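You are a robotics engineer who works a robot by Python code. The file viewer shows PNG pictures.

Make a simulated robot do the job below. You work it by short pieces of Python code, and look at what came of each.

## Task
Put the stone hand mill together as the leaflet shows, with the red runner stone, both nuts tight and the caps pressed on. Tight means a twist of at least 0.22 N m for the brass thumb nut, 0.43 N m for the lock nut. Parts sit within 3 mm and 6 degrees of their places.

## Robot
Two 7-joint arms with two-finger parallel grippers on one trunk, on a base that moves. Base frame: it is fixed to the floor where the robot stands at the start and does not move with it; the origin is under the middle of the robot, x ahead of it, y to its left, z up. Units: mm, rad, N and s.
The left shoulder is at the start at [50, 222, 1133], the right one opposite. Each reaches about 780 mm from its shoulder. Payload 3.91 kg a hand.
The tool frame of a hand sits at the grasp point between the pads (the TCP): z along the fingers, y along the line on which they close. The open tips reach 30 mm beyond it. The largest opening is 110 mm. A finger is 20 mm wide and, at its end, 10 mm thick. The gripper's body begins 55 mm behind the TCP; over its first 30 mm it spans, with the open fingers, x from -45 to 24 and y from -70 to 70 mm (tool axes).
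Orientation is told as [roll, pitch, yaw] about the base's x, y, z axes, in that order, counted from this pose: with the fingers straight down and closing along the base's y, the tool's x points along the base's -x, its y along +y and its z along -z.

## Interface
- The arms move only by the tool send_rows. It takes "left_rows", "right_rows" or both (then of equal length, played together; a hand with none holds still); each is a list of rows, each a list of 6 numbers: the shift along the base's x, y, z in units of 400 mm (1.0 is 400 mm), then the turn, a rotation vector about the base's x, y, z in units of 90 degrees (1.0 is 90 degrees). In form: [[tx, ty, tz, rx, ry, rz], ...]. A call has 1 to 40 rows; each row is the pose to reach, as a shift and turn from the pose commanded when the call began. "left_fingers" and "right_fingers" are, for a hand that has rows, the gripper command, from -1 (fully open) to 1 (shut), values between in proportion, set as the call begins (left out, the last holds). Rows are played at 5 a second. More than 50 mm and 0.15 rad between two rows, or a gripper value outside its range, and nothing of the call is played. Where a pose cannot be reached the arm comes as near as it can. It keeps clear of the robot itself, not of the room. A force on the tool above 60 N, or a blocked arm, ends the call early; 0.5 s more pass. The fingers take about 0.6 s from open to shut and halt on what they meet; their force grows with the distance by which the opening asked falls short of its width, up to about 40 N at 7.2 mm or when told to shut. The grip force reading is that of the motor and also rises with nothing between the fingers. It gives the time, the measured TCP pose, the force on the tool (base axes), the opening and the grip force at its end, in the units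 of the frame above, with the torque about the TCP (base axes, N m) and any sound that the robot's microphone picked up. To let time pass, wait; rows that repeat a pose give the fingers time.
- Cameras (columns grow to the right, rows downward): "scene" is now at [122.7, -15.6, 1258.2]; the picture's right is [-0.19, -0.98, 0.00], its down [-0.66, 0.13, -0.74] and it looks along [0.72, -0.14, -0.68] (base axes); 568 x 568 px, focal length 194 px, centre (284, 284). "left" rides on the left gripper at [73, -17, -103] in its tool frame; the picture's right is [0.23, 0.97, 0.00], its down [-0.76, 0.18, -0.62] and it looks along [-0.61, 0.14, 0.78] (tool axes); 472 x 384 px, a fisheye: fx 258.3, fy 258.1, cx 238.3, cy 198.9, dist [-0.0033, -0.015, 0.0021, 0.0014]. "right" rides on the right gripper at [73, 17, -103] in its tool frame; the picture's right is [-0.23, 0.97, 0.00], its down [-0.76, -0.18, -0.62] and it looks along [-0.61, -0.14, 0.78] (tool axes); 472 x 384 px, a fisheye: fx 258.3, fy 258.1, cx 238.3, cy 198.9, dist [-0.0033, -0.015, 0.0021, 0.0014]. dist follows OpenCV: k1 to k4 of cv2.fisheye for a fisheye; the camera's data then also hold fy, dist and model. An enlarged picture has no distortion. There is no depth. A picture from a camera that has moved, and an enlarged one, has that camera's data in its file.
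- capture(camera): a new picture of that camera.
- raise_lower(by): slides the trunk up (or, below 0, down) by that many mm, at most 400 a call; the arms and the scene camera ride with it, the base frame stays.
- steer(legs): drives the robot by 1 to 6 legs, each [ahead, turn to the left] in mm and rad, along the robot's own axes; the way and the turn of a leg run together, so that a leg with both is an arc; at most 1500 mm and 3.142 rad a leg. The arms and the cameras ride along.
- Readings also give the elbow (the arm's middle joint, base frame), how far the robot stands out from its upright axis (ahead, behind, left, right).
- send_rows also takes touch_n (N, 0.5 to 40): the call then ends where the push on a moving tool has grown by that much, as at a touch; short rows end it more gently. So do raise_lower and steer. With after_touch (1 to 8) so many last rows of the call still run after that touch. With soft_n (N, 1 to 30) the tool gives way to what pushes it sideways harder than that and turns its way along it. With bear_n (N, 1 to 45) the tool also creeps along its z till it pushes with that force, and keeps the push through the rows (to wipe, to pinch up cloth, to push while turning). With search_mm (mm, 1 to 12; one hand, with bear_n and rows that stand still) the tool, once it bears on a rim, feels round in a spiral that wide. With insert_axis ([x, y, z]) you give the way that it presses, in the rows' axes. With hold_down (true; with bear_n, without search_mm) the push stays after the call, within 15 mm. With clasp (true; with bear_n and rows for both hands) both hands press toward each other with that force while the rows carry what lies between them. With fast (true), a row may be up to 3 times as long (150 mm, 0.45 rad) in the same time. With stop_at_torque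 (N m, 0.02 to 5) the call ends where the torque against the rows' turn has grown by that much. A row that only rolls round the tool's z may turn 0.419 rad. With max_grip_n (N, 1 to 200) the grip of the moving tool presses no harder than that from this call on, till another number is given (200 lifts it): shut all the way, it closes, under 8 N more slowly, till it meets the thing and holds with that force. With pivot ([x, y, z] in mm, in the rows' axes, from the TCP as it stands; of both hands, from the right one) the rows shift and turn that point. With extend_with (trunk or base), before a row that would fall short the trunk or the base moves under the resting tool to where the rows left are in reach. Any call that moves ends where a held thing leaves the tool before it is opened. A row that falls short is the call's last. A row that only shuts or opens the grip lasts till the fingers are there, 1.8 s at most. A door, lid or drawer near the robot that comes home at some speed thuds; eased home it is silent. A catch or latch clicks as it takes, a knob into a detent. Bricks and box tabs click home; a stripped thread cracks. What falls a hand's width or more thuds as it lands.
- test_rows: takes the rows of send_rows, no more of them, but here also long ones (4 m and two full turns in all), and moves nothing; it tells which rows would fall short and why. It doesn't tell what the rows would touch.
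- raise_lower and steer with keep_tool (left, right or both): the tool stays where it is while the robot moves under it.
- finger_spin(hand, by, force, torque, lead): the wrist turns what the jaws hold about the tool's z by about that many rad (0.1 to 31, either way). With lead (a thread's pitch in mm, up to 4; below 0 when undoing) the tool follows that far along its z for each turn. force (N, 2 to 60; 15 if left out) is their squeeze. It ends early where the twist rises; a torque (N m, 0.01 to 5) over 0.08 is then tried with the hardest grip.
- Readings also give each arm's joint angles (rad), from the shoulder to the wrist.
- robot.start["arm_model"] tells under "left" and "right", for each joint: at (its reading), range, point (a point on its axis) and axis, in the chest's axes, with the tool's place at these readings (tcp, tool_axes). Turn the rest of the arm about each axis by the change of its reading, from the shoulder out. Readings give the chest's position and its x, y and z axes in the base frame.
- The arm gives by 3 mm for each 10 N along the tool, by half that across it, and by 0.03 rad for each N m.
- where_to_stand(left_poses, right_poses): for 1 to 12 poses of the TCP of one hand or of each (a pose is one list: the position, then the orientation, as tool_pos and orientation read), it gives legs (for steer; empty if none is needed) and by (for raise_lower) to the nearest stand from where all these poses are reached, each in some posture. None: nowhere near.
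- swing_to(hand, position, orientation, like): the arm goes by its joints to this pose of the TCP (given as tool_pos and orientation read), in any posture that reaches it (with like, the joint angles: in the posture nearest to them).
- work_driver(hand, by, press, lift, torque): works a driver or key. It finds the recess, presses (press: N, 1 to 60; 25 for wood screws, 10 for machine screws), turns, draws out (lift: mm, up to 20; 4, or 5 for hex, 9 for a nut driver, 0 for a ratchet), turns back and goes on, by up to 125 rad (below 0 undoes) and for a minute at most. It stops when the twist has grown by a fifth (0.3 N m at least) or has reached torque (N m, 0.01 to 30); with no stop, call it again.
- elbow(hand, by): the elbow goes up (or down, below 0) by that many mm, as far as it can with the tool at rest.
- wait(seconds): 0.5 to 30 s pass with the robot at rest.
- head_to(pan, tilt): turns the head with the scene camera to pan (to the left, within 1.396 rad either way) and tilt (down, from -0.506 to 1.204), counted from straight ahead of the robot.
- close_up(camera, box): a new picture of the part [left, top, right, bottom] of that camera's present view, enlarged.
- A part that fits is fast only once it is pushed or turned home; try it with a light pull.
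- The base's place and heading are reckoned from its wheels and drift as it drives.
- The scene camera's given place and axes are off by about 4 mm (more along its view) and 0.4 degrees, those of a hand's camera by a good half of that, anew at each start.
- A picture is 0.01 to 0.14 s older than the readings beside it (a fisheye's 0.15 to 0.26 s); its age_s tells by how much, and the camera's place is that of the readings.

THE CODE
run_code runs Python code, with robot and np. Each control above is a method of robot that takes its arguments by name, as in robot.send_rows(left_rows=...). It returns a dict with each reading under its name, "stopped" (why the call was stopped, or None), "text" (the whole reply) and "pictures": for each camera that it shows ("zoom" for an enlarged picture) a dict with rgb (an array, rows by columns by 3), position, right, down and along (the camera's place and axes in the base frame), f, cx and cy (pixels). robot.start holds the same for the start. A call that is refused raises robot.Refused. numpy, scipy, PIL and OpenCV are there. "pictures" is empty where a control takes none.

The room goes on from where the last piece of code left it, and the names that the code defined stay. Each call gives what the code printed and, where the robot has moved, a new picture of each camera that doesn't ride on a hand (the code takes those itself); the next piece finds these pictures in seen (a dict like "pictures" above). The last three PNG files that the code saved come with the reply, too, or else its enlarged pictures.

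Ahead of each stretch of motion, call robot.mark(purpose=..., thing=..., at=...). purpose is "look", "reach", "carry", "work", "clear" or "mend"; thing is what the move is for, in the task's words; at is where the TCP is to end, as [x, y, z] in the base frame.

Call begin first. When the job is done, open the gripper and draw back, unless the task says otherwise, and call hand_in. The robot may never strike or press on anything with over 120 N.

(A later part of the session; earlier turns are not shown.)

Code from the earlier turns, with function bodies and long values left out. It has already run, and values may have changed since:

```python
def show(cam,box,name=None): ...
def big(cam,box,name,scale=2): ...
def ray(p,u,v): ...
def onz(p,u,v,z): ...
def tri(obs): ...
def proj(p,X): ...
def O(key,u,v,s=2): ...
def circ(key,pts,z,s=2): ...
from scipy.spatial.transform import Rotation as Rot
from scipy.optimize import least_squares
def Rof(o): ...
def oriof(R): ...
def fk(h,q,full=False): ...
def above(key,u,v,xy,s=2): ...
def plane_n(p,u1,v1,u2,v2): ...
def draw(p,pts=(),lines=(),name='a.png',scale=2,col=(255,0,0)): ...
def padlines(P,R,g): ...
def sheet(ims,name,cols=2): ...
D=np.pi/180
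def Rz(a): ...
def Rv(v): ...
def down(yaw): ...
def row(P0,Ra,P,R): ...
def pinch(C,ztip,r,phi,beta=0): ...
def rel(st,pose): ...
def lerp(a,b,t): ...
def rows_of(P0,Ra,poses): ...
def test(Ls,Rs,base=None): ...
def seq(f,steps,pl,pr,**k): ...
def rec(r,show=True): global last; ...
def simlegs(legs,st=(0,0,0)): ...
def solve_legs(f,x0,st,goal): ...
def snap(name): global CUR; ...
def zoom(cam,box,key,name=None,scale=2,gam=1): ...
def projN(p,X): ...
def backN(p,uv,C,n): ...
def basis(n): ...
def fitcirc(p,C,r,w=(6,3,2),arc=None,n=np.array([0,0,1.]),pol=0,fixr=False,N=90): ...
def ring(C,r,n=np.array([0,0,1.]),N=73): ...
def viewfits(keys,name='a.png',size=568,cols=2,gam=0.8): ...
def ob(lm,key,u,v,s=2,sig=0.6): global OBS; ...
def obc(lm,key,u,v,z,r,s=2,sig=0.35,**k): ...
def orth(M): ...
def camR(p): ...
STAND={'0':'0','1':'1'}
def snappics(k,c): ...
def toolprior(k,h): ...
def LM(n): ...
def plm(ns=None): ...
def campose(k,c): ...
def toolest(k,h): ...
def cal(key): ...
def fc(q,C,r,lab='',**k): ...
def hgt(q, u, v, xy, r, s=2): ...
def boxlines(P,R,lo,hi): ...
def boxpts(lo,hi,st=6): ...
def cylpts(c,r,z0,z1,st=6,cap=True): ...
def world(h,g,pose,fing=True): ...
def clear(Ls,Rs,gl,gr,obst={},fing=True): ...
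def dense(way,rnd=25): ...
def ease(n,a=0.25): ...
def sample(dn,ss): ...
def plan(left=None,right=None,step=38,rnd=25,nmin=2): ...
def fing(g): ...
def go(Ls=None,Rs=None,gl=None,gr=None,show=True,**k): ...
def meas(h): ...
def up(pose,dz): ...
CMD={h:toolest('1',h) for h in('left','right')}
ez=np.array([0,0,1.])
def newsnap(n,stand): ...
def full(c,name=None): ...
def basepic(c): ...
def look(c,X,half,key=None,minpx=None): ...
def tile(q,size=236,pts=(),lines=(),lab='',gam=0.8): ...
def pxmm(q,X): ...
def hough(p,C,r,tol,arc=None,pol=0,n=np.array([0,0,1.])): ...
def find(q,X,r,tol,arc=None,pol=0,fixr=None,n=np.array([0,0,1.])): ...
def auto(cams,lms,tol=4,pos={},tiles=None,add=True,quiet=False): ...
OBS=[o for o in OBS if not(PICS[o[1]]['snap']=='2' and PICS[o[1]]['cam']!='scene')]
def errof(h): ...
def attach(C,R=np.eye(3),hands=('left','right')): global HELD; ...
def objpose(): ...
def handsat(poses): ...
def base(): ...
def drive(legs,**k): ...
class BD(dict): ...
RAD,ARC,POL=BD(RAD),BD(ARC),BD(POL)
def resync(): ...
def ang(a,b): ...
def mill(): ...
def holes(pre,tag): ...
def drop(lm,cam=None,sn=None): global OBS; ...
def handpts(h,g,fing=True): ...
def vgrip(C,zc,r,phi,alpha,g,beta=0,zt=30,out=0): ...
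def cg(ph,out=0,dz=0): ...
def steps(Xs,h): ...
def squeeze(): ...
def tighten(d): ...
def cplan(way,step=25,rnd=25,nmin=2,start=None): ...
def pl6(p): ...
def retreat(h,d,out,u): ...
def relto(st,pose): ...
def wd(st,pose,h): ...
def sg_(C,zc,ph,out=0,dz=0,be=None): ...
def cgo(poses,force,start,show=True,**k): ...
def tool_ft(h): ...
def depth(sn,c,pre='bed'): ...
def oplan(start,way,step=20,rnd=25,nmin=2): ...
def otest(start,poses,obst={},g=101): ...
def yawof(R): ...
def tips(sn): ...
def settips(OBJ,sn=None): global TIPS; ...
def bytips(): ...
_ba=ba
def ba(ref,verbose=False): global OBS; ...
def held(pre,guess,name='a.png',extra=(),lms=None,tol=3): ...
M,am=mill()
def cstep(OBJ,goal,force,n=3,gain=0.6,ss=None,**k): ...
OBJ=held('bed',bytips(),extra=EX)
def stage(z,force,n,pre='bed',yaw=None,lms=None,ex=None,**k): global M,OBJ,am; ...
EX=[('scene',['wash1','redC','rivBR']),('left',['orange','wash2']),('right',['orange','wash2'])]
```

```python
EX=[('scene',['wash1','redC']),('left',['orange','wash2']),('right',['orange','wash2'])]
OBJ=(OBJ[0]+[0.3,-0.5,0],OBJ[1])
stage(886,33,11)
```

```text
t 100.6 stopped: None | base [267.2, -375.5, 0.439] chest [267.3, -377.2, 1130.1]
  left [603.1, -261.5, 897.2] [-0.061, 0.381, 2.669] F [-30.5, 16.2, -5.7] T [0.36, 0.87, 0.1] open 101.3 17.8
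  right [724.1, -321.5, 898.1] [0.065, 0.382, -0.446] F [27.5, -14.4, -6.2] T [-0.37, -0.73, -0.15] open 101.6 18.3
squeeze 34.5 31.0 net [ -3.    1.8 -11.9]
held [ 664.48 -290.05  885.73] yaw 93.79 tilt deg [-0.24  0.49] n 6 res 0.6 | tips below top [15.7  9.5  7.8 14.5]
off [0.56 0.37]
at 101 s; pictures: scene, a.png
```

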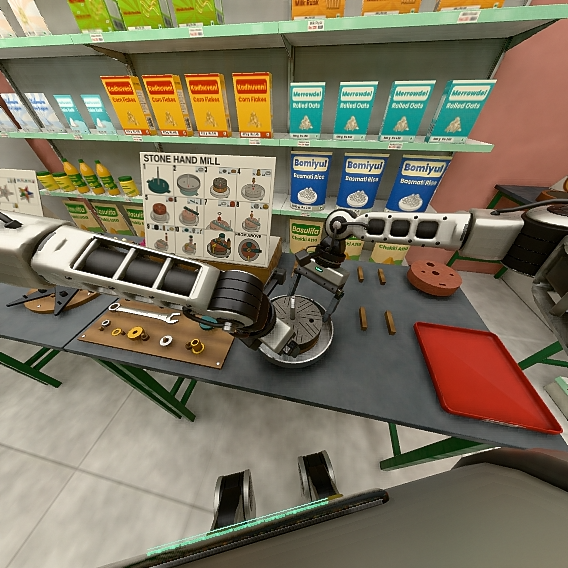

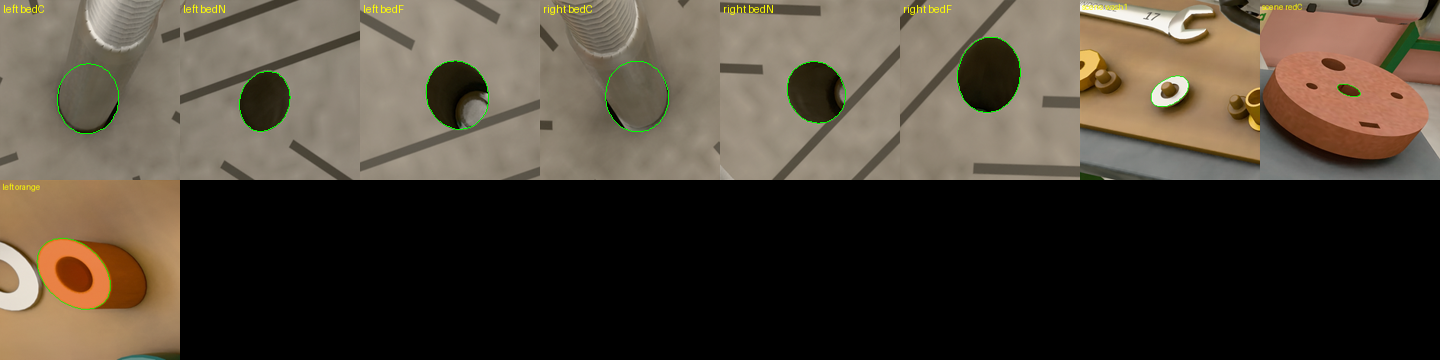

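```python
EX=[('scene',['wash1','redC'])]
stage(869,33,6)
wall=np.vstack([cylpts(M,r,841,861.8,1.5,False) for r in(96.8,100)]);spin=cylpts(M,6,838,958,4)
print(clear([toolest(CUR,'left')],[toolest(CUR,'right')],101.3,101.6,{'wall':wall}))
```

```text
t 102.1 stopped: None | base [267.2, -375.5, 0.439] chest [267.4, -377.0, 1131.1]
  left [601.3, -260.7, 885.8] [-0.063, 0.389, 2.661] F [-29.0, 18.9, 5.5] T [0.13, 0.68, 0.14] open 101.3 18.2
  right [723.2, -321.2, 885.7] [0.064, 0.381, -0.452] F [31.9, -14.4, 1.2] T [-0.69, -0.54, -0.14] open 101.6 18.2
squeeze 34.4 35.0 net [2.9 4.5 6.7]
held [ 663.35 -290.51  873.19] yaw 93.59 tilt deg [0.87 0.02] n 6 res 0.8 | tips below top [16.2  9.7  7.9 14.6]
off [-0.57 -0.11]
{'hands': (34.3, 0), 'L-wall': (2.8, 0), 'R-wall': (3.7, 0)}
at 102 s; pictures: scene, a.png
```

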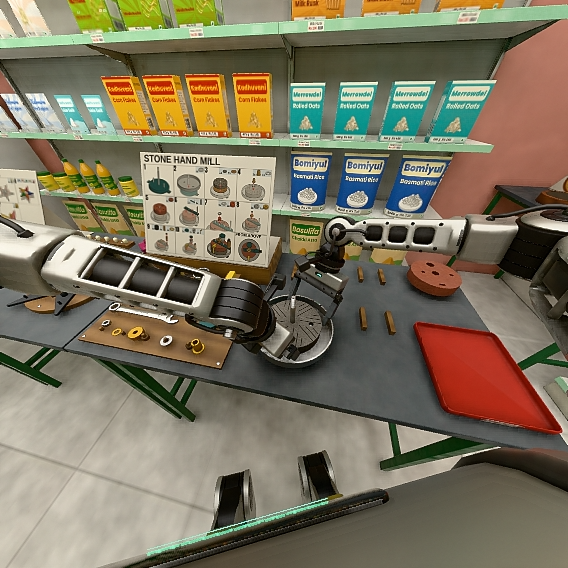

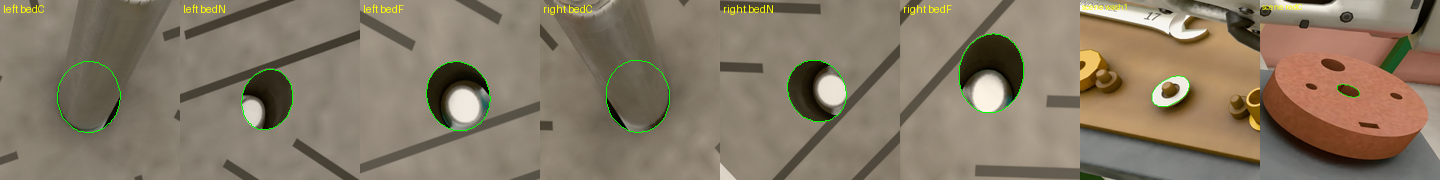

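```python
robot.mark(purpose='clear',thing='bed stone',at=[585,-250,1000])
rows=[[0,0,z/400,0,0,0] for z in(0.5,1,1,1,1,1)]
r=rec(robot.send_rows(left_rows=rows,right_rows=rows,clasp=True,bear_n=1));squeeze()
newsnap('31','25');basepic('left');basepic('right');OBJ=held('bed',OBJ,extra=EX)
print(clear([toolest(CUR,'left')],[toolest(CUR,'right')],r['left_opening'],r['right_opening'],{'wall':wall}))
plm(['wash1','bush','wash2','orange','thumb','bwash','nut','sp'])
zoom('scene',[145,318,215,388],'s31_b','b.png')
```

```text
t 103.6 stopped: stopped in row 5 (left hand): the held thing left the tool; the commanded pose is now the measured one | base [267.2, -375.5, 0.439] chest [267.6, -377.3, 1130.8]
  left [597.3, -259.1, 887.1] [-0.072, 0.425, 2.652] F [1.0, 1.9, -0.1] T [0.03, 0.01, 0.06] open 98.0 0.5
  right [724.8, -323.7, 884.6] [0.076, 0.412, -0.429] F [-0.8, 0.0, 0.4] T [-0.02, -0.01, -0.03] open 98.9 0.0
squeeze -0.1 -0.7 net [0.2 1.9 0.3]
held [ 661.72 -289.92  872.39] yaw 93.49 tilt deg [ 0.87 -0.  ] n 3 res 0.1 | tips below top [12.7  5.6  6.5 14.1]
{'hands': (50.9, 0), 'L-wall': (2.0, 0), 'R-wall': (2.7, 0)}
sp [ 664.  -290.5  957.8] [0.2 0.3 0.4]
thumb [554.1  85.4 842.3] [0.6 0.5 0.8]
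bwash [548.  146.5 829.3] [0.7 0.5 0.9]
nut [561.6 191.8 835.4] [0.8 0.6 0.9]
bush [561.1 -83.8 855.6] [0.3 0.3 0.4]
wash1 [555.7  -1.1 837.8] [0.3 0.4 0.4]
orange [690.7 -72.6 841.6] [0.2 0.3 0.4]
wash2 [701.4 -30.3 828.9] [0.2 0.3 0.4]
at 104 s; pictures: scene, a.png, b.png
```

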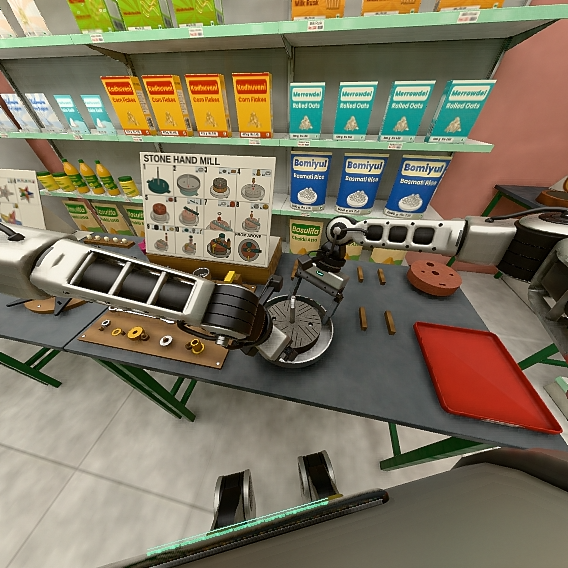

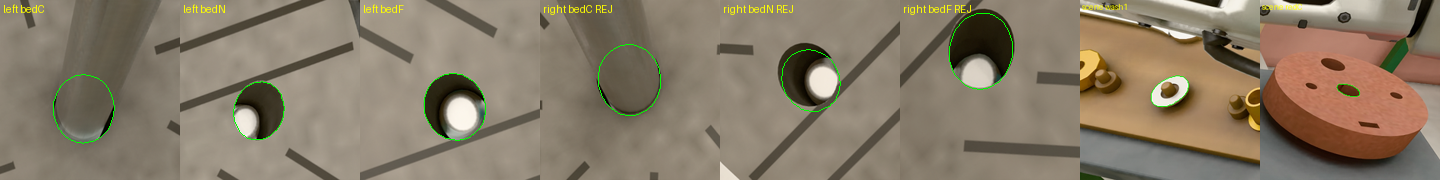

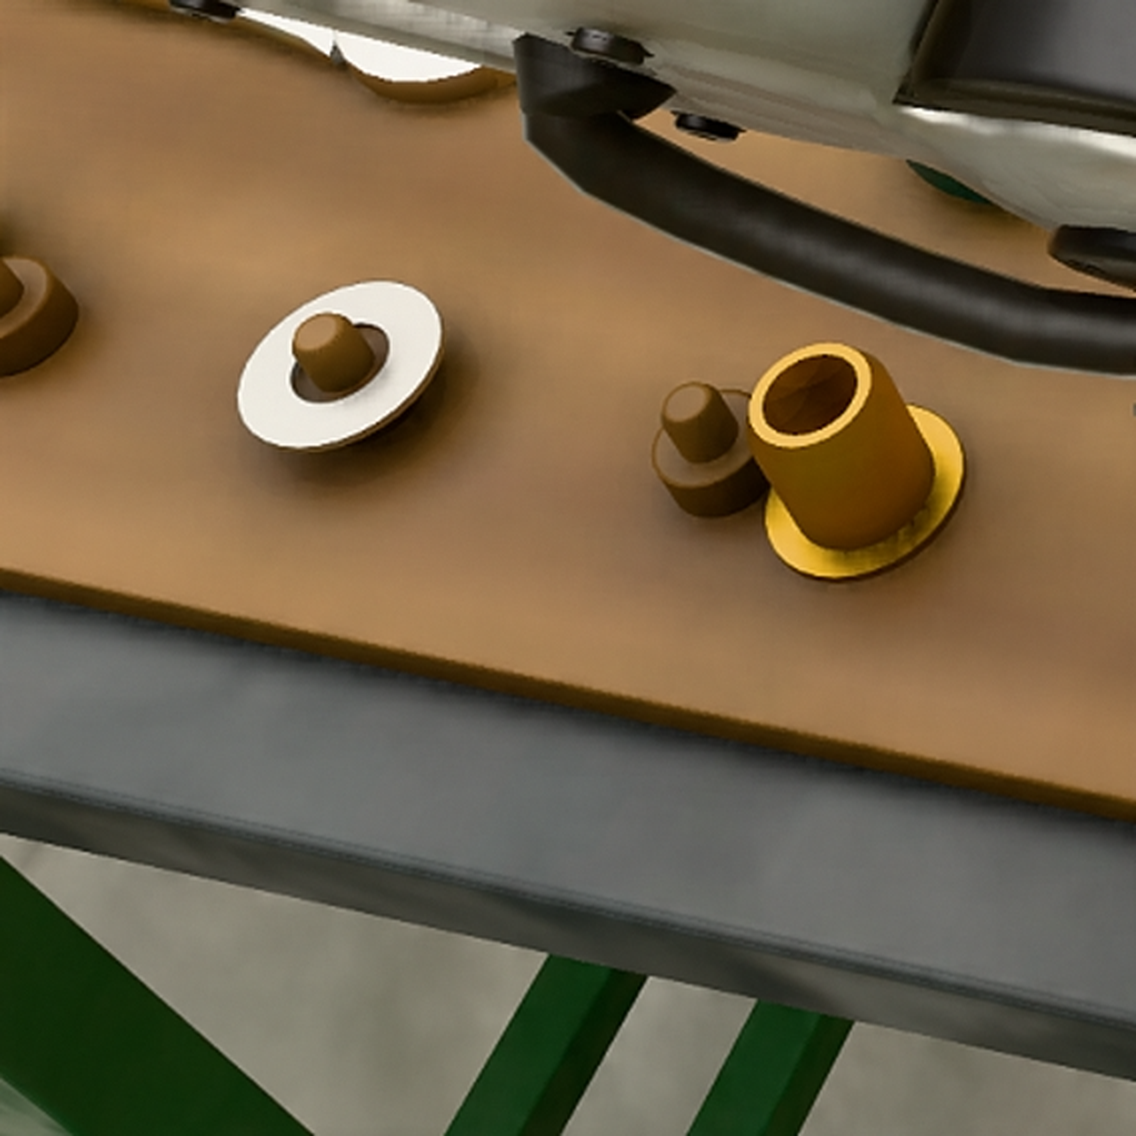

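```python
drop('bedC#31');drop('bedN#31');drop('bedF#31');ba('25')
for h in CMD: CMD[h]=toolest(CUR,h)
def tipdown(X,yaw,zt=30): return (np.array([X[0],X[1],X[2]+zt],float),down(yaw))
u=CMD['left'][0]-CMD['right'][0];u[2]=0;u/=np.linalg.norm(u)
w1=LM('wash1');YW=70*D
WL=[up(CMD['left'],u*1.5+[0,0,10]),up(CMD['left'],u*6+[0,0,35]),(np.array([560,-190,975.]),Rv(np.cross(ez,u)*12*D)@down(120*D)),tipdown(w1+[0,-12,60],YW+5*D),tipdown(w1+[0,0,18],YW)]
WR=[up(CMD['right'],-u*1.5+[0,0,10]),up(CMD['right'],-u*6+[0,0,35]),vgrip(M,985,70,-48*D,25*D,98,out=130)]
dn=[dense([CMD[h]]+w,8) for h,w in(('left',WL),('right',WR))]
def arcs(dn,first,n,step=None):
    L=len(dn[0]);s0=np.array(first)/L;e=ease(n,.3);return np.r_[s0,s0[-1]+(1-s0[-1])*e]
Ls,Rs=sample(dn[0],arcs(dn[0],[5,13,24],20)),sample(dn[1],arcs(dn[1],[5,13,24],20))
stone=cylpts(M,70,844,872.4,2)
print(steps(Ls,'left'),clear(Ls,Rs,101,101,{'wall':wall,'spin':spin,'stone':stone,'bush':cylpts(LM('bush'),10,828,856,3)}));t_=test(Ls,Rs,CMD);print(t_)
if t_.startswith('every'):
    go(Ls[:4],Rs[:4],101,101,show=False)
    robot.mark(purpose='reach',thing='steel washer',at=[float(v) for v in tipdown(w1+[0,0,-3.5],YW)[0].round()])
    Ls,Rs=sample(dn[0],arcs(dn[0],[26],19)[1:]),sample(dn[1],arcs(dn[1],[26],19)[1:])
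    r=go(Ls,Rs,46,98);print(r['left_joint angles'],r['left_elbow'])
    newsnap('32','25');T=[];auto(['left'],['wash1','bush','thumb'],tiles=T);auto(['scene'],['sp','redC','wash2','orange'],tiles=T,quiet=True);ba('25');sheet(T,'a.png',7);plm(['wash1','bush','sp'])
    print(errof('left'));sheet([full('left'),tile(look('scene',M+[0,0,880],110),size=576)],'b.png')
```

```text
(np.float64(21.8), 0.108) {'hands': (52.4, 0), 'L-wall': (2.4, 0), 'R-wall': (3.3, 0), 'L-spin': (62.9, 0), 'R-spin': (58.3, 0), 'L-stone': (1.9, 0), 'R-stone': (0.6, 0), 'L-bush': (57.6, 21), 'R-bush': (237.0, 0)}
every row is in reach
  >> left joints allow a turn about the tool's z of: [5.585, -2.793] | right joints allow a turn about the tool's z of: [4.887, -1.571] | stops so far: 1
t 109.3 stopped: None | base [267.2, -375.5, 0.439] chest [267.7, -376.6, 1132.4]
  left [556.8, -0.8, 885.1] [0.001, 0.004, 1.22] F [-1.1, -0.2, -0.1] T [0.0, -0.03, 0.01] open 45.7 0.1
  right [799.7, -440.1, 1007.2] [0.007, 0.437, -0.833] F [0.8, 0.7, 0.2] T [0.0, 0.02, 0.01] open 97.7 0.0
  >> left joints allow a turn about the tool's z of: [1.571, -4.363] | right joints allow a turn about the tool's z of: [4.538, -1.571] | stops so far: 1
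  err left [ 1.1  0.3 -0.7] [-0.003  0.002 -0.002]
  err right [ 0.8  0.2 -0.8] [ 0.005 -0.004  0.002]
[1.744, 0.866, -1.986, 1.887, -1.546, 1.269, -1.368] [309.3, 128.2, 1159.0]
  left wash1 off [-0.1 -0.8] d 27.7 med 0.2 
  left bush off [-0.2 -0.6] d 12.9 med 0.14 
  left thumb off [-0.8 -1.6] d 9.7 med 0.88 REJ
sp [ 664.  -290.5  957.7] [0.2 0.2 0.4]
bush [561.1 -83.9 855.6] [0.2 0.3 0.4]
wash1 [555.7  -1.3 837.8] [0.3 0.3 0.4]
[ 0.3008266  -0.40531614 -0.13245308]
at 109 s; pictures: scene, a.png, b.png
```

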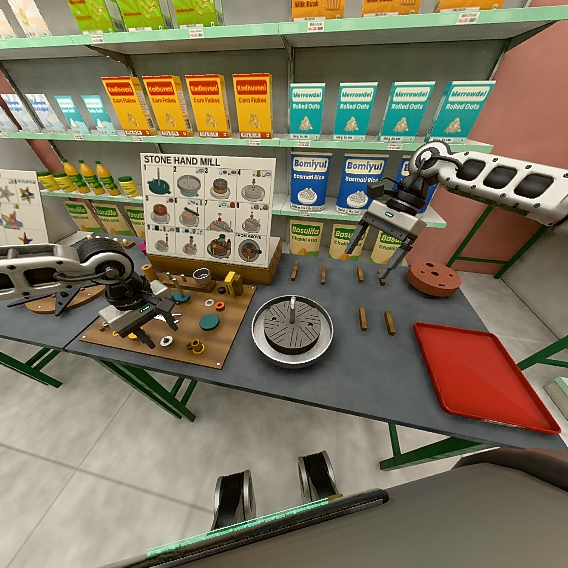

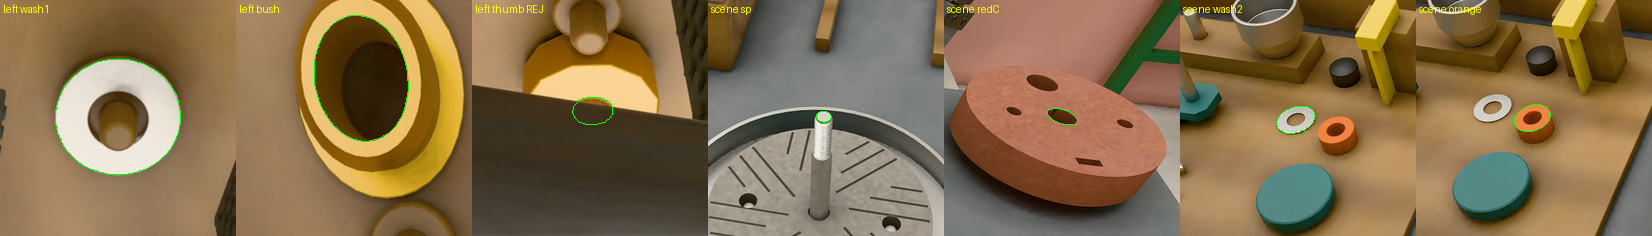

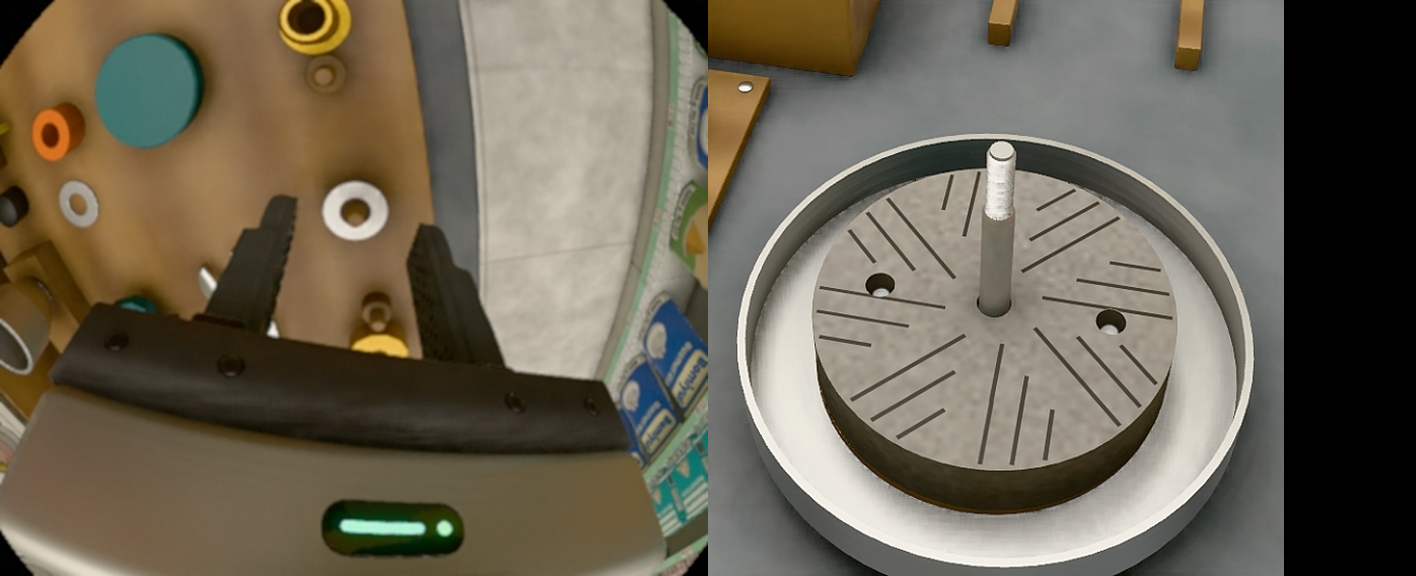

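```python
RAD['wash1']=RAD['wash2']=13.85;RAD['bush']=6.45
def nsnap(): newsnap(str(int(CUR)+1),STAND[CUR])
def mv(h,way,g=None,step=30,rnd=20,nmin=2,show=True,**k):
    Ls,Rs=plan(**{h:way},step=step,rnd=rnd,nmin=nmin)
    return go(Ls,Rs,show=show,**({'gl':g} if h=='left' else {'gr':g}),**k)
def grip(h,g,show=True,**k):
    return go([CMD[h]] if h=='left' else None,[CMD[h]] if h=='right' else None,show=show,**({'gl':g} if h=='left' else {'gr':g}),**k)
_rec=rec
def rec(r,show=True):
    _rec(r,False)
    if show:
        print('t',r.get('t'),'stopped:',r['stopped'])
        for h in SHOW: print(' ',h,r[h+'_tool_pos'],r[h+'_orientation'],'F',r[h+'_ft_force'],'T',r[h+'_ft_torque'],'open',r[h+'_opening'],r[h+'_gripper_force'])
    return r
def go(Ls=None,Rs=None,gl=None,gr=None,show=True,**k):
    kw=dict(k)
    if Ls: kw['left_rows']=rows_of(*CMD['left'],Ls)
    if Rs: kw['right_rows']=rows_of(*CMD['right'],Rs)
    if gl is not None: kw['left_fingers']=fing(gl)
    if gr is not None: kw['right_fingers']=fing(gr)
    r=rec(robot.send_rows(**kw),show);extras(r)
    for h,X in(('left',Ls),('right',Rs)):
        if X:
            CMD[h]=X[-1] if not r['stopped'] else meas(h)
            if show: print('  err',h,(meas(h)[0]-X[-1][0]).round(1))
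    return r
def extras(r):
    extra=[l for l in r['text'].split('\n') if not l.startswith(('t:','left_','right_','trunk','robot x','stands','chest','head','left joints','right joints','stops so'))]
    if extra: print('  >>',' | '.join(extra))
SHOW=['left']
w1=LM('wash1');e=errof('left')
mv('left',[tipdown(w1+[0,0,-3.8]-e,YW)],step=7)
r=grip('left',0,max_grip_n=15)
M,am=mill();SP=LM('sp');YM=70*D
if r['left_opening']>20:
    robot.mark(purpose='carry',thing='steel washer',at=[float(M[0].round()),float(M[1].round()),907])
    mv('left',[up(CMD['left'],35),tipdown([590,-90,975],YM),tipdown(M+[-8,22,985],YM),tipdown(M+[0,0,962.5],YM)],step=28)
    nsnap();P,R=toolest(CUR,'left');sheet([tile(look('left',P+R@[0,0,27],30),size=500),tile(look('scene',P+R@[0,0,27],40),size=500),full('left')],'a.png',3)
```

```text
t 110.3 stopped: None
  left [554.8, -1.7, 863.7] [0.001, 0.004, 1.22] F [-1.0, 0.0, 0.3] T [0.0, 0.02, -0.02] open 45.7 0.0
  err left [-0.6 -0.8 -0.4]
t 112.4 stopped: None
  left [554.8, -1.6, 863.6] [0.001, 0.004, 1.22] F [0.4, 0.1, 0.6] T [0.04, -0.01, -0.01] open 26.9 12.0
  err left [-0.6 -0.7 -0.5]
t 116.5 stopped: None
  left [663.4, -289.9, 993.3] [0.001, 0.0, 1.22] F [-0.6, 0.3, 0.0] T [0.01, -0.02, 0.0] open 26.9 12.3
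  err left [-0.5  0.6  0.8]
at 117 s; pictures: scene
```

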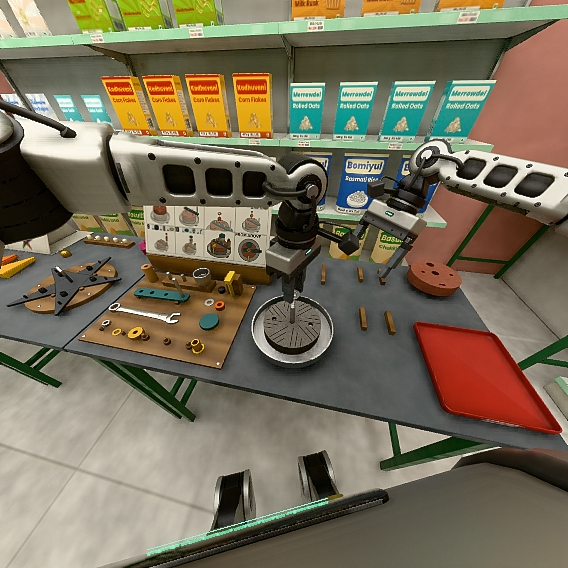

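```python
print(CUR)
P,R=toolest(CUR,'left');sheet([tile(look('left',P+R@[0,0,27],30),size=500),tile(look('scene',P+R@[0,0,27],40),size=500)],'c.png',3)
```

```text
33
at 117 s; pictures: c.png
```

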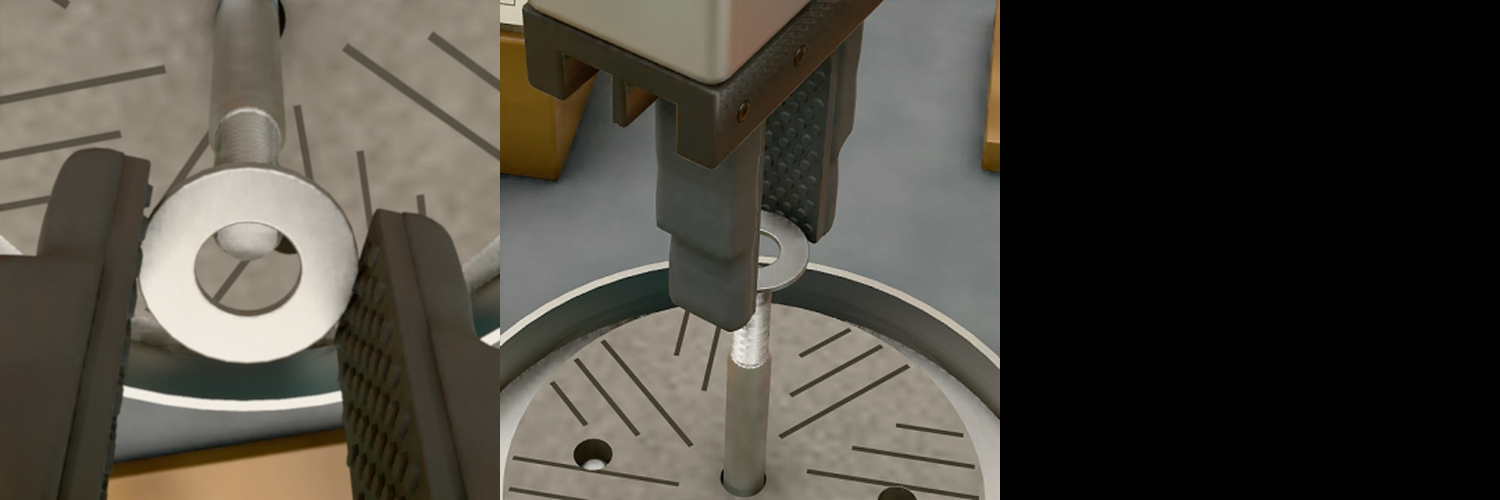

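```python
NI=[0]
def out(T,cols=6):
    NI[0]+=1;sheet(T,'o%d.png'%NI[0],cols)
def ringdepth(q,X,r,tol=3,arc=None,pol=0,n=ez):
    """centre of a ring of known radius from one picture"""
    f=find(q,X,r,tol,arc,pol,fixr=False,n=n);return q['position']+(f['C']-q['position'])*r/f['r'],f
dl=np.array([np.cos(am),np.sin(am),0]);pos={'bedN#s':M-45*dl+[0,0,872.4],'bedF#s':M+45*dl+[0,0,872.4]};POL['bedN']=POL['bedF']=1
T=[];auto(['left','scene'],list(pos),pos=pos,tiles=T,tol=2.5);auto(['scene'],['redC','wash2','bush'],tiles=T,quiet=True);ba('25');plm(list(pos)+['sp'])
P,R=toolest(CUR,'left');X=P+R@[0,0,26.2];q=look('left',X,22);Cw,f=ringdepth(q,X,13.85,2,pol=-1);print('washer',Cw.round(2),f['C'].round(2),f['r'],'in tool',(R.T@(Cw-P)).round(2));T.append(tile(q,lines=[ring(LM('sp'),4)]))
out(T,8)
```

```text
left bedN#s off [-0.6  1.5] d 10.8 med 0.52 
  left bedF#s off [-0.9  0.6] d 11.5 med 0.17 
  scene bedN#s off [-0.6  0.1] d 11.4 med 0.07 
  scene bedF#s off [-0.7  0. ] d 11.4 med 0.14 
sp [ 664.  -290.5  957.8] [0.2 0.2 0.4]
bedN#s [ 659.9 -245.7  873.7] [0.5 0.3 0.9]
bedF#s [ 665.2 -335.5  873.8] [0.6 0.3 0.9]
washer [ 662.97 -290.44  967.62] [ 663.08 -289.55  966.05] 14.020246101230748 in tool [ 0.02 -0.07 24.63]
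at 117 s; pictures: o1.png
```

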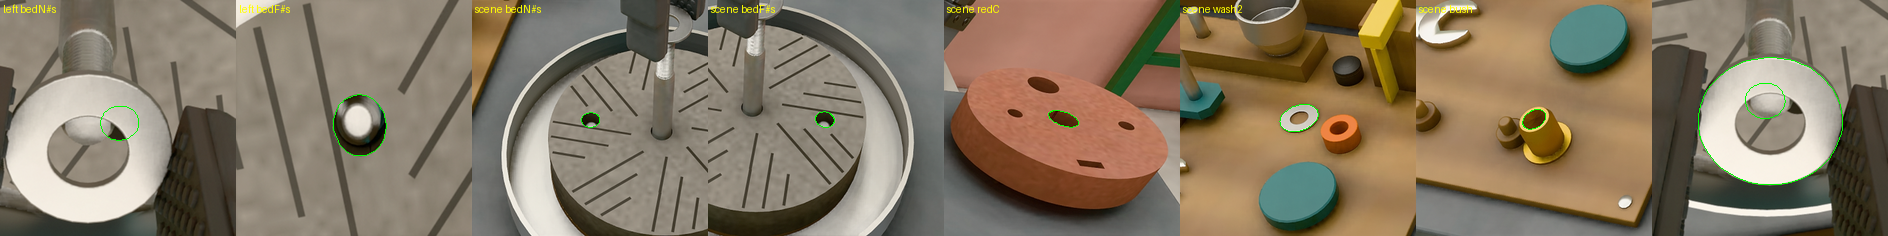

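```python
drop('bedN#s','left');fs=find(q,LM('sp'),4,2,arc=[(110,250)],pol=0,fixr=True);ob('sp',q['key'],*fs['uv'],s=1,sig=1.0);ba('25')
q=cal(q['key']);P,R=toolest(CUR,'left');f=find(q,P+R@[0,0,26],14,2,pol=-1);fs=find(q,LM('sp'),4,1,arc=[(110,250)],fixr=True)
print(f['C'],fs['C'],LM('sp'),LM('bedF#s'));out([tile(q,size=400)],1)
d=fs['C']-f['C'];d[2]=0;print(d)
if np.linalg.norm(d)<2.5:
    c0=up(CMD['left'],d);dz=878.5-(P[2]-30)
    r=mv('left',[up(c0,-2),up(c0,dz)],step=6,rnd=2,touch_n=5)
    nsnap();P,R=toolest(CUR,'left');out([tile(look('left',P+R@[0,0,27],30),size=400),tile(look('scene',P+R@[0,0,-10],65),size=400)],2)
```

```text
[ 664.75794625 -289.68612651  967.63099094] [ 663.76204876 -290.46817206  957.72585353] [ 663.82058734 -290.4471713   957.72585353] [ 667.06723098 -335.10530778  870.83123301]
[-0.99589748 -0.78204554  0.        ]
t 120.9 stopped: None
  left [662.8, -290.0, 906.7] [0.001, 0.005, 1.219] F [0.5, 0.0, 0.0] T [-0.05, 0.01, -0.01] open 26.8 12.2
  err left [-0.1  1.2 -0.7]
at 121 s; pictures: scene, o2.png, o3.png
```

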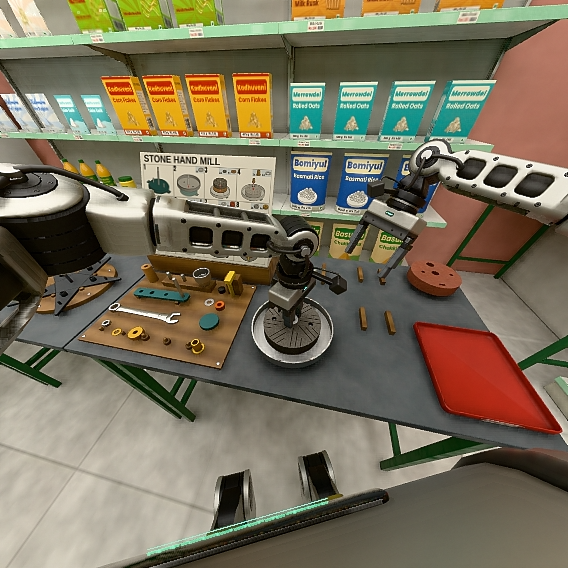

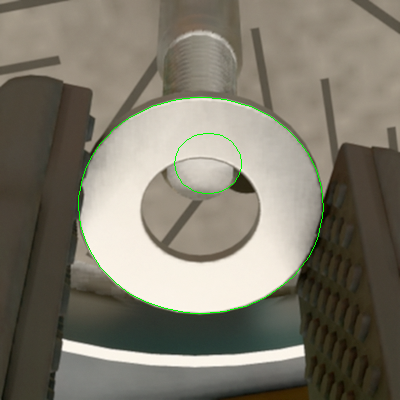

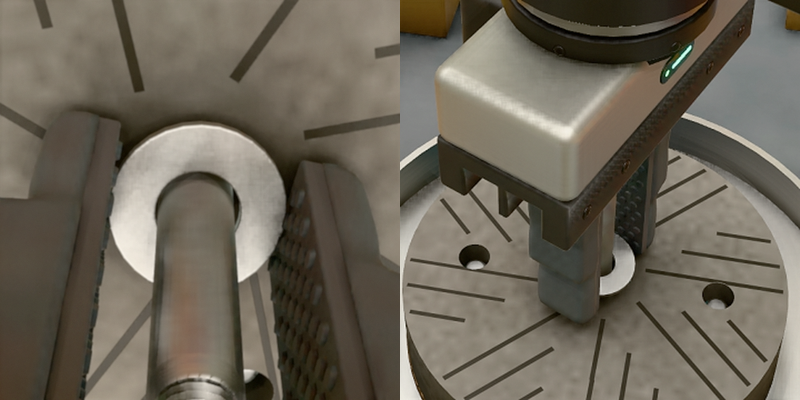

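```python
drop('sp','left','33');drop('bedF#s','left','33');ba('25')
robot.mark(purpose='clear',thing='steel washer',at=[672,-260,950])
grip('left',40,show=False)
bu=LM('bush');YB=90*D
robot.mark(purpose='reach',thing='brass bush',at=[float(v) for v in tipdown(bu+[0,0,-15],YB)[0].round()])
way=[up(CMD['left'],[0,0,12]),up(CMD['left'],[9,26,35]),tipdown([600,-140,915],85*D),tipdown(bu+[0,0,45],YB),tipdown(bu+[0,0,14],YB)]
Ls,_=plan(left=way,step=26,rnd=14);print(clear(Ls,None,40,98,{'spin':spin,'wall':wall}))
r=go(Ls);nsnap();T=[];auto(['left'],['bush','rivBR'],tiles=T);auto(['scene'],['sp','redC','wash2','bedN#s','bedF#s'],tiles=T,quiet=True);ba('25');plm(['bush','sp']);print(errof('left'))
T.append(tile(look('scene',M+[0,0,875],25)));out(T,8)
q=look('left',LM('bush')+[0,0,-14],28);bu=LM('bush');out([tile(q,size=500,lines=[ring(bu,8.2),ring(bu+[0,0,-5],10),ring(bu+[0,0,-27],13)]),full('left')],2)
```

```text
{'hands': (112.5, 0), 'L-spin': (10.0, 0), 'L-wall': (51.7, 5)}
t 125.0 stopped: None
  left [560.4, -84.3, 899.6] [-0.001, 0.001, 1.57] F [0.3, 0.5, 0.0] T [-0.01, -0.01, -0.01] open 40.0 0.0
  err left [-0.7 -0.4  0. ]
  left bush off [-0.5 -0.7] d 12.9 med 0.09 
  left rivBR off [-0.6 -0.7] d 7.4 med 0.53 
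sp [ 663.9 -290.6  957.7] [0.2 0.2 0.4]
bush [561.  -84.  855.5] [0.2 0.3 0.4]
[0.37140618 0.12253798 0.08415282]
at 125 s; pictures: scene, o4.png, o5.png
```

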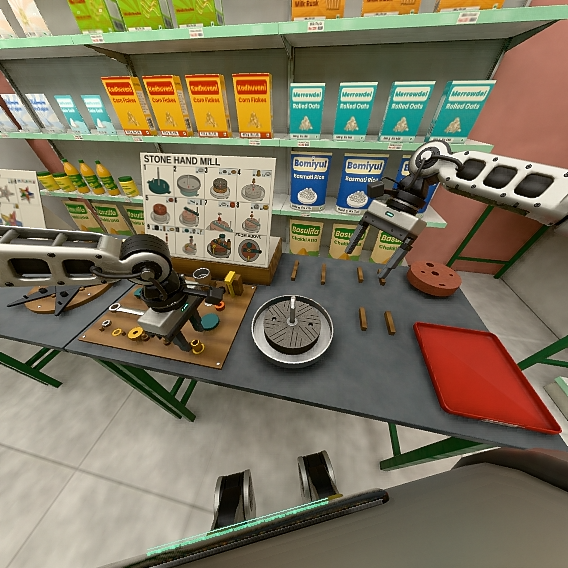

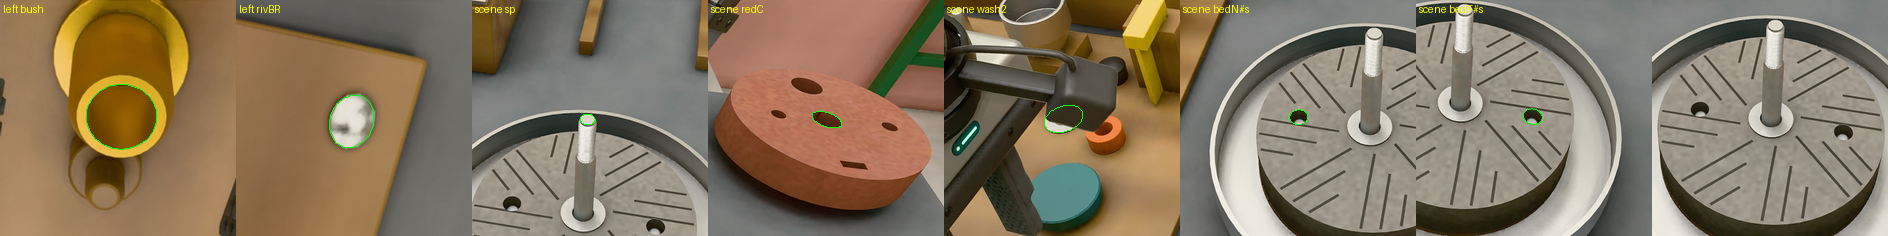

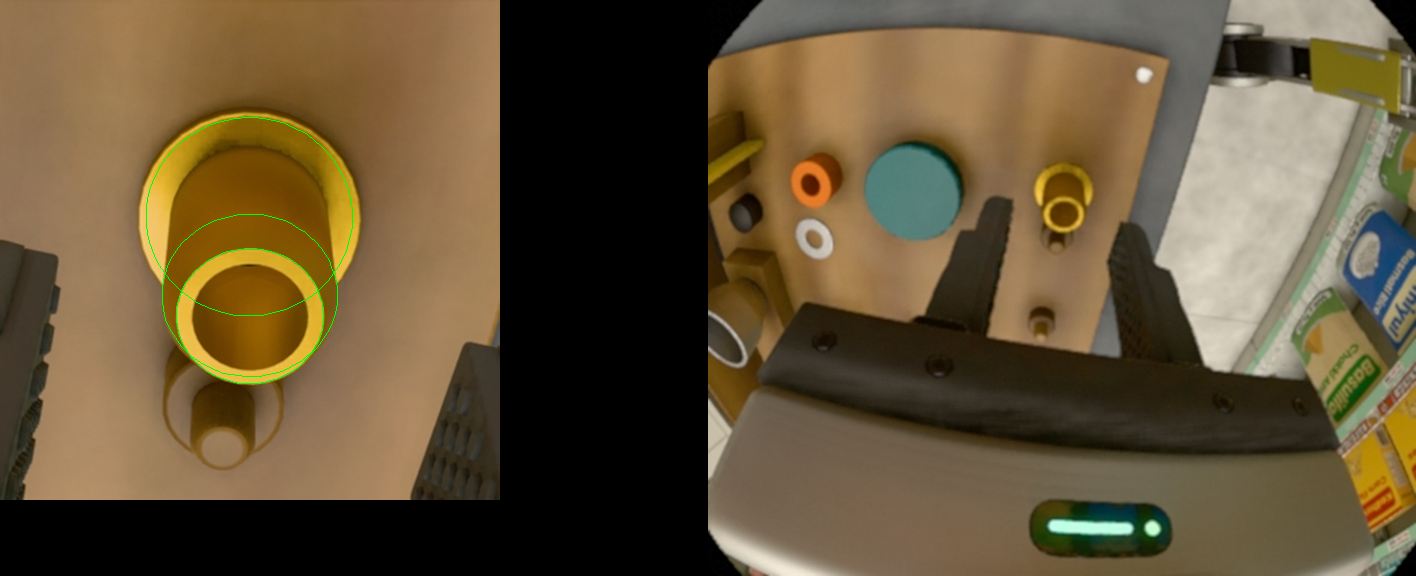

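```python
drop('wash2','scene',CUR);e=errof('left')
mv('left',[tipdown(bu+[0,0,-18]-e,YB)],step=9,show=False)
r=grip('left',0,max_grip_n=20)
M,am=mill()
if r['left_opening']>15:
    robot.mark(purpose='carry',thing='brass bush',at=[float(M[0].round()),float(M[1].round()),915])
    mv('left',[up(CMD['left'],40),tipdown([600,-160,985],80*D),tipdown(M+[-8,20,995],YM),tipdown(M+[0,0,974],YM)],step=28)
    nsnap();T=[];auto(['left','scene'],['bedF#s'],tiles=T,tol=2.5);auto(['scene'],['bedN#s','redC','wash2','orange'],tiles=T,quiet=True);ba('25')
    P,R=toolest(CUR,'left');X=P+R@[0,0,12];q=look('left',X,22);Cw,f=ringdepth(q,X,6.45,2,pol=1);print('bush',Cw.round(2),f['C'].round(2),f['r'],'in tool',(R.T@(Cw-P)).round(2),LM('sp'))
    out(T,6);out([tile(q,size=450),tile(look('scene',P+R@[0,0,40],40),size=450,lines=[ring(LM('sp'),4),ring(f['C']+[0,0,-26.5],14)])],2)
```

```text
t 127.5 stopped: None
  left [561.4, -84.0, 866.9] [-0.001, -0.001, 1.57] F [-1.0, -1.0, 0.1] T [-0.01, 0.02, -0.02] open 19.2 17.2
  err left [ 0.8  0.1 -0.6]
t 131.0 stopped: None
  left [663.0, -289.3, 1004.5] [0.001, 0.003, 1.218] F [0.7, -0.3, -0.8] T [0.04, -0.04, 0.02] open 19.1 20.0
  err left [-0.8  1.2  0.5]
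  left bedF#s off [-3.  -1.6] d 10.7 med 1.16 REJ
  scene bedF#s off [0.  0.2] d 11.6 med 0.16 
bush [ 663.53 -289.67  992.49] [ 663.55 -289.53  992.27] 6.462222191187746 in tool [-0.77 -0.03 11.78] [ 663.91043871 -290.58549893  957.69306292]
at 131 s; pictures: scene, o6.png, o7.png
```

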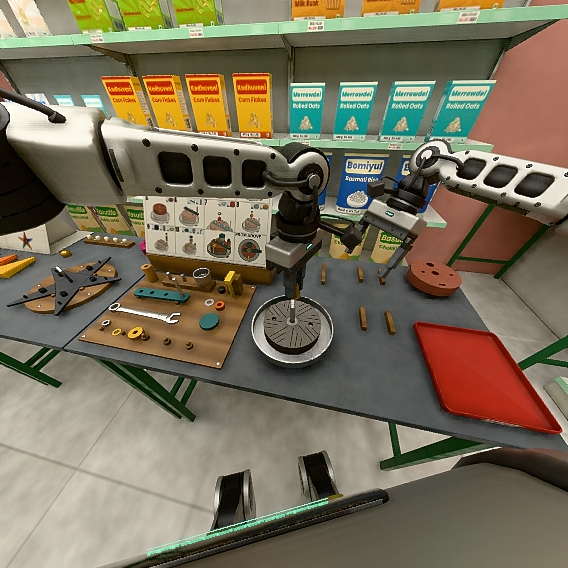

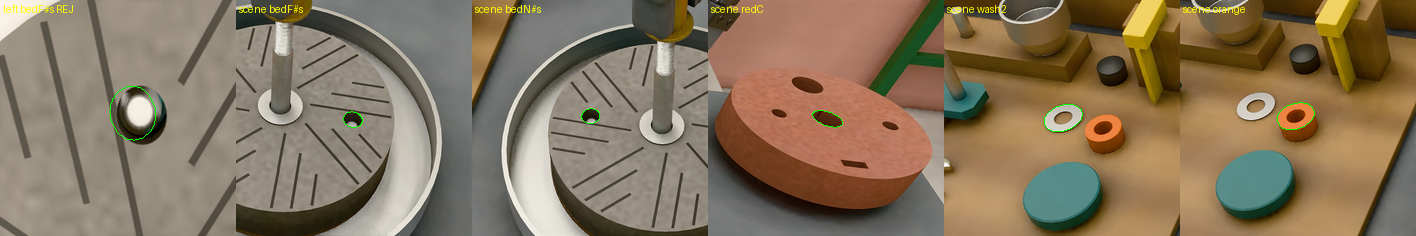

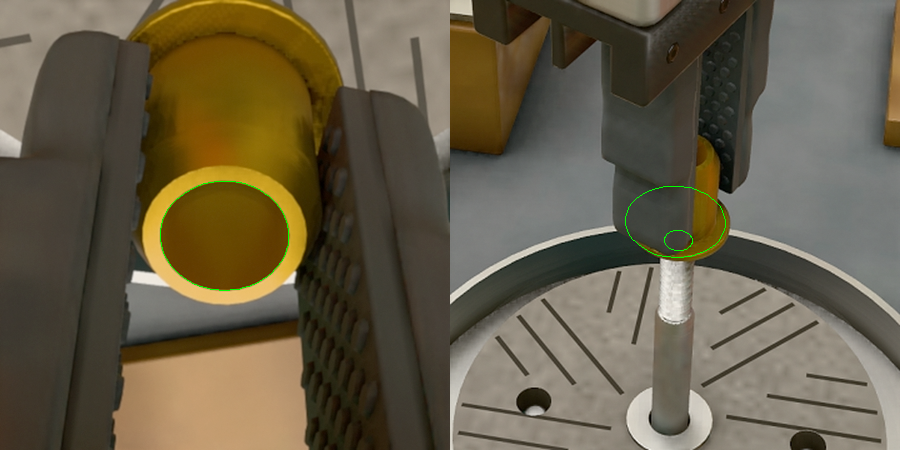

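```python
T=[];RAD['pinR']=RAD['pinL']=3.3
q=look('left',LM('pinR'),10);f=find(q,LM('pinR'),3.2,2.5,pol=-1);print(f['C'],f['r'],LM('pinR'));ob('pinR',q['key'],*f['uv'],s=1,sig=1);T.append(tile(q));ba('25')
P,R=toolest(CUR,'left');Cw=P+R@[-0.7,0,11.9]
q=look('scene',Cw+[0,0,-26.5],25);f=find(q,Cw+[0,0,-26.5],14,2,arc=[(0,110)],fixr=True);T.append(tile(q));print(Cw,f['C'],mill()[0],LM('sp'));out(T)
d=mill()[0]-Cw;d[2]=0;print(d)
if np.linalg.norm(d)<1.8:
    c0=up(CMD['left'],d);dz=874.4+10-(P[2]-30)-0.8
    r=mv('left',[up(c0,-2),up(c0,dz)],step=6,rnd=2,touch_n=6)
    nsnap();P,R=toolest(CUR,'left');out([tile(look('left',P+R@[0,0,27],30),size=400),tile(look('scene',P+R@[0,0,10],45),size=400)],2)
```

```text
[ 666.69801772 -337.12799678  864.86487839] 3.018182158661865 [ 666.57716846 -335.42575962  864.86487839]
[ 663.37459644 -288.42484985  992.50352486] [ 662.11760777 -291.2799117   966.00352486] [ 663.83855511 -290.70725947    0.        ] [ 663.89906236 -290.77575472  957.58983885]
[ 0.46395867 -2.28240962  0.        ]
at 131 s; pictures: o8.png
```

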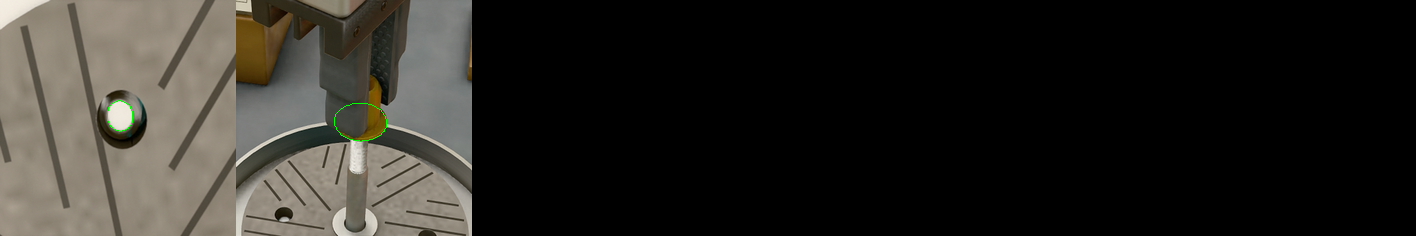

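```python
P,R=toolest(CUR,'left');X=P+R@[0,0,38.3];q=look('left',P+R@[0,0,28],32)
f=find(q,X,14,4,arc=[(-70,70)],fixr=True);print('flange in tool',(R.T@(f['C']-P)).round(2),f['C'].round(2),f['med'])
f1=find(q,P+R@[0,0,11.9],6.45,2,pol=1);print('top in tool',(R.T@(f1['C']-P)).round(2),f1['C'].round(2))
q2=look('scene',X+[0,0,8],22,minpx=18)
out([tile(q,size=600,lines=[ring(LM('sp'),4),ring(M+[0,0,874.4],14)]),tile(q2,size=600,lines=[ring(f['C'],14),ring(f1['C'],8.2),ring(LM('sp')+[0,0,-30],5)])],2)
```

```text
flange in tool [-0.32 -0.14 38.3 ] [ 663.3  -288.87  966.11] 0.3325618131141327
top in tool [-0.89  0.07 11.9 ] [ 663.38 -288.23  992.51]
at 131 s; pictures: o9.png
```

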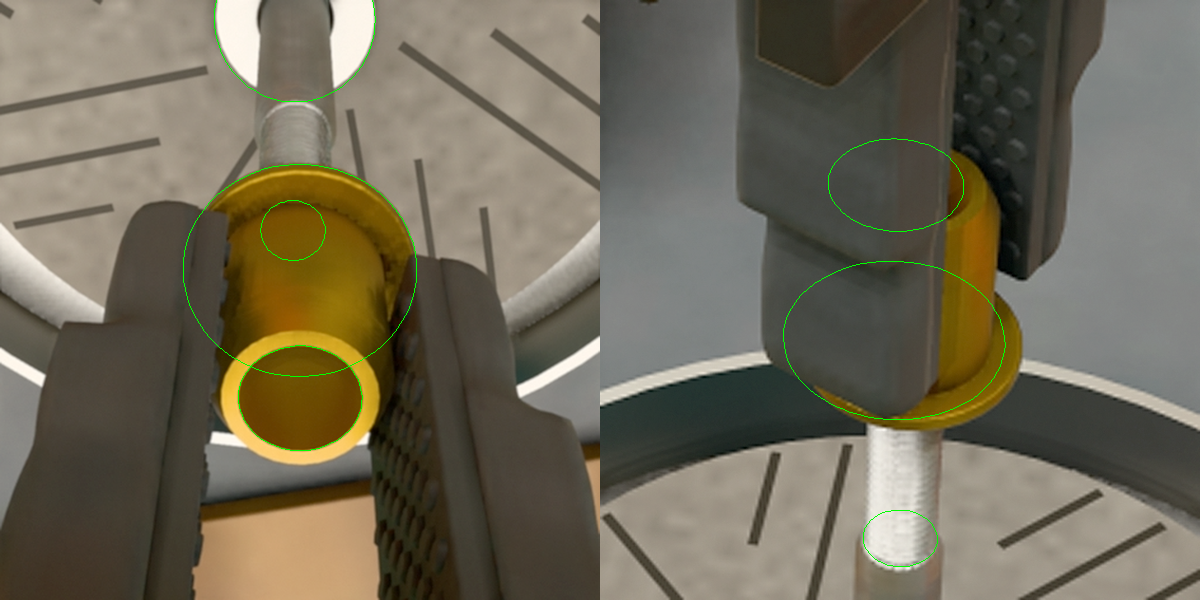

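```python
c0=up(CMD['left'],[0.5,-0.9,0]);dz=874.4+10-(P[2]-30)-0.8
r=mv('left',[up(c0,-2),up(c0,dz)],step=6,rnd=2,touch_n=6)
nsnap();P,R=toolest(CUR,'left');out([tile(look('left',P+R@[0,0,27],30),size=400),tile(look('scene',P+R@[0,0,25],35),size=400)],2)
```

```text
t 136.0 stopped: stopped in row 19 (left hand): the force on the tool changed by as much as was asked; the commanded pose now lies on the row's line, as far along as the tool got
  left [664.2, -290.6, 913.9] [0.001, 0.003, 1.218] F [-1.3, 0.9, -0.2] T [0.04, 0.01, 0.02] open 19.1 19.9
  >> stopped in row 19 (left hand): the force on the tool changed by as much as was asked; the commanded pose now lies on the row's line, as far along as the tool got
  err left [-0.1  0.8  0.7]
at 136 s; pictures: scene, o10.png
```

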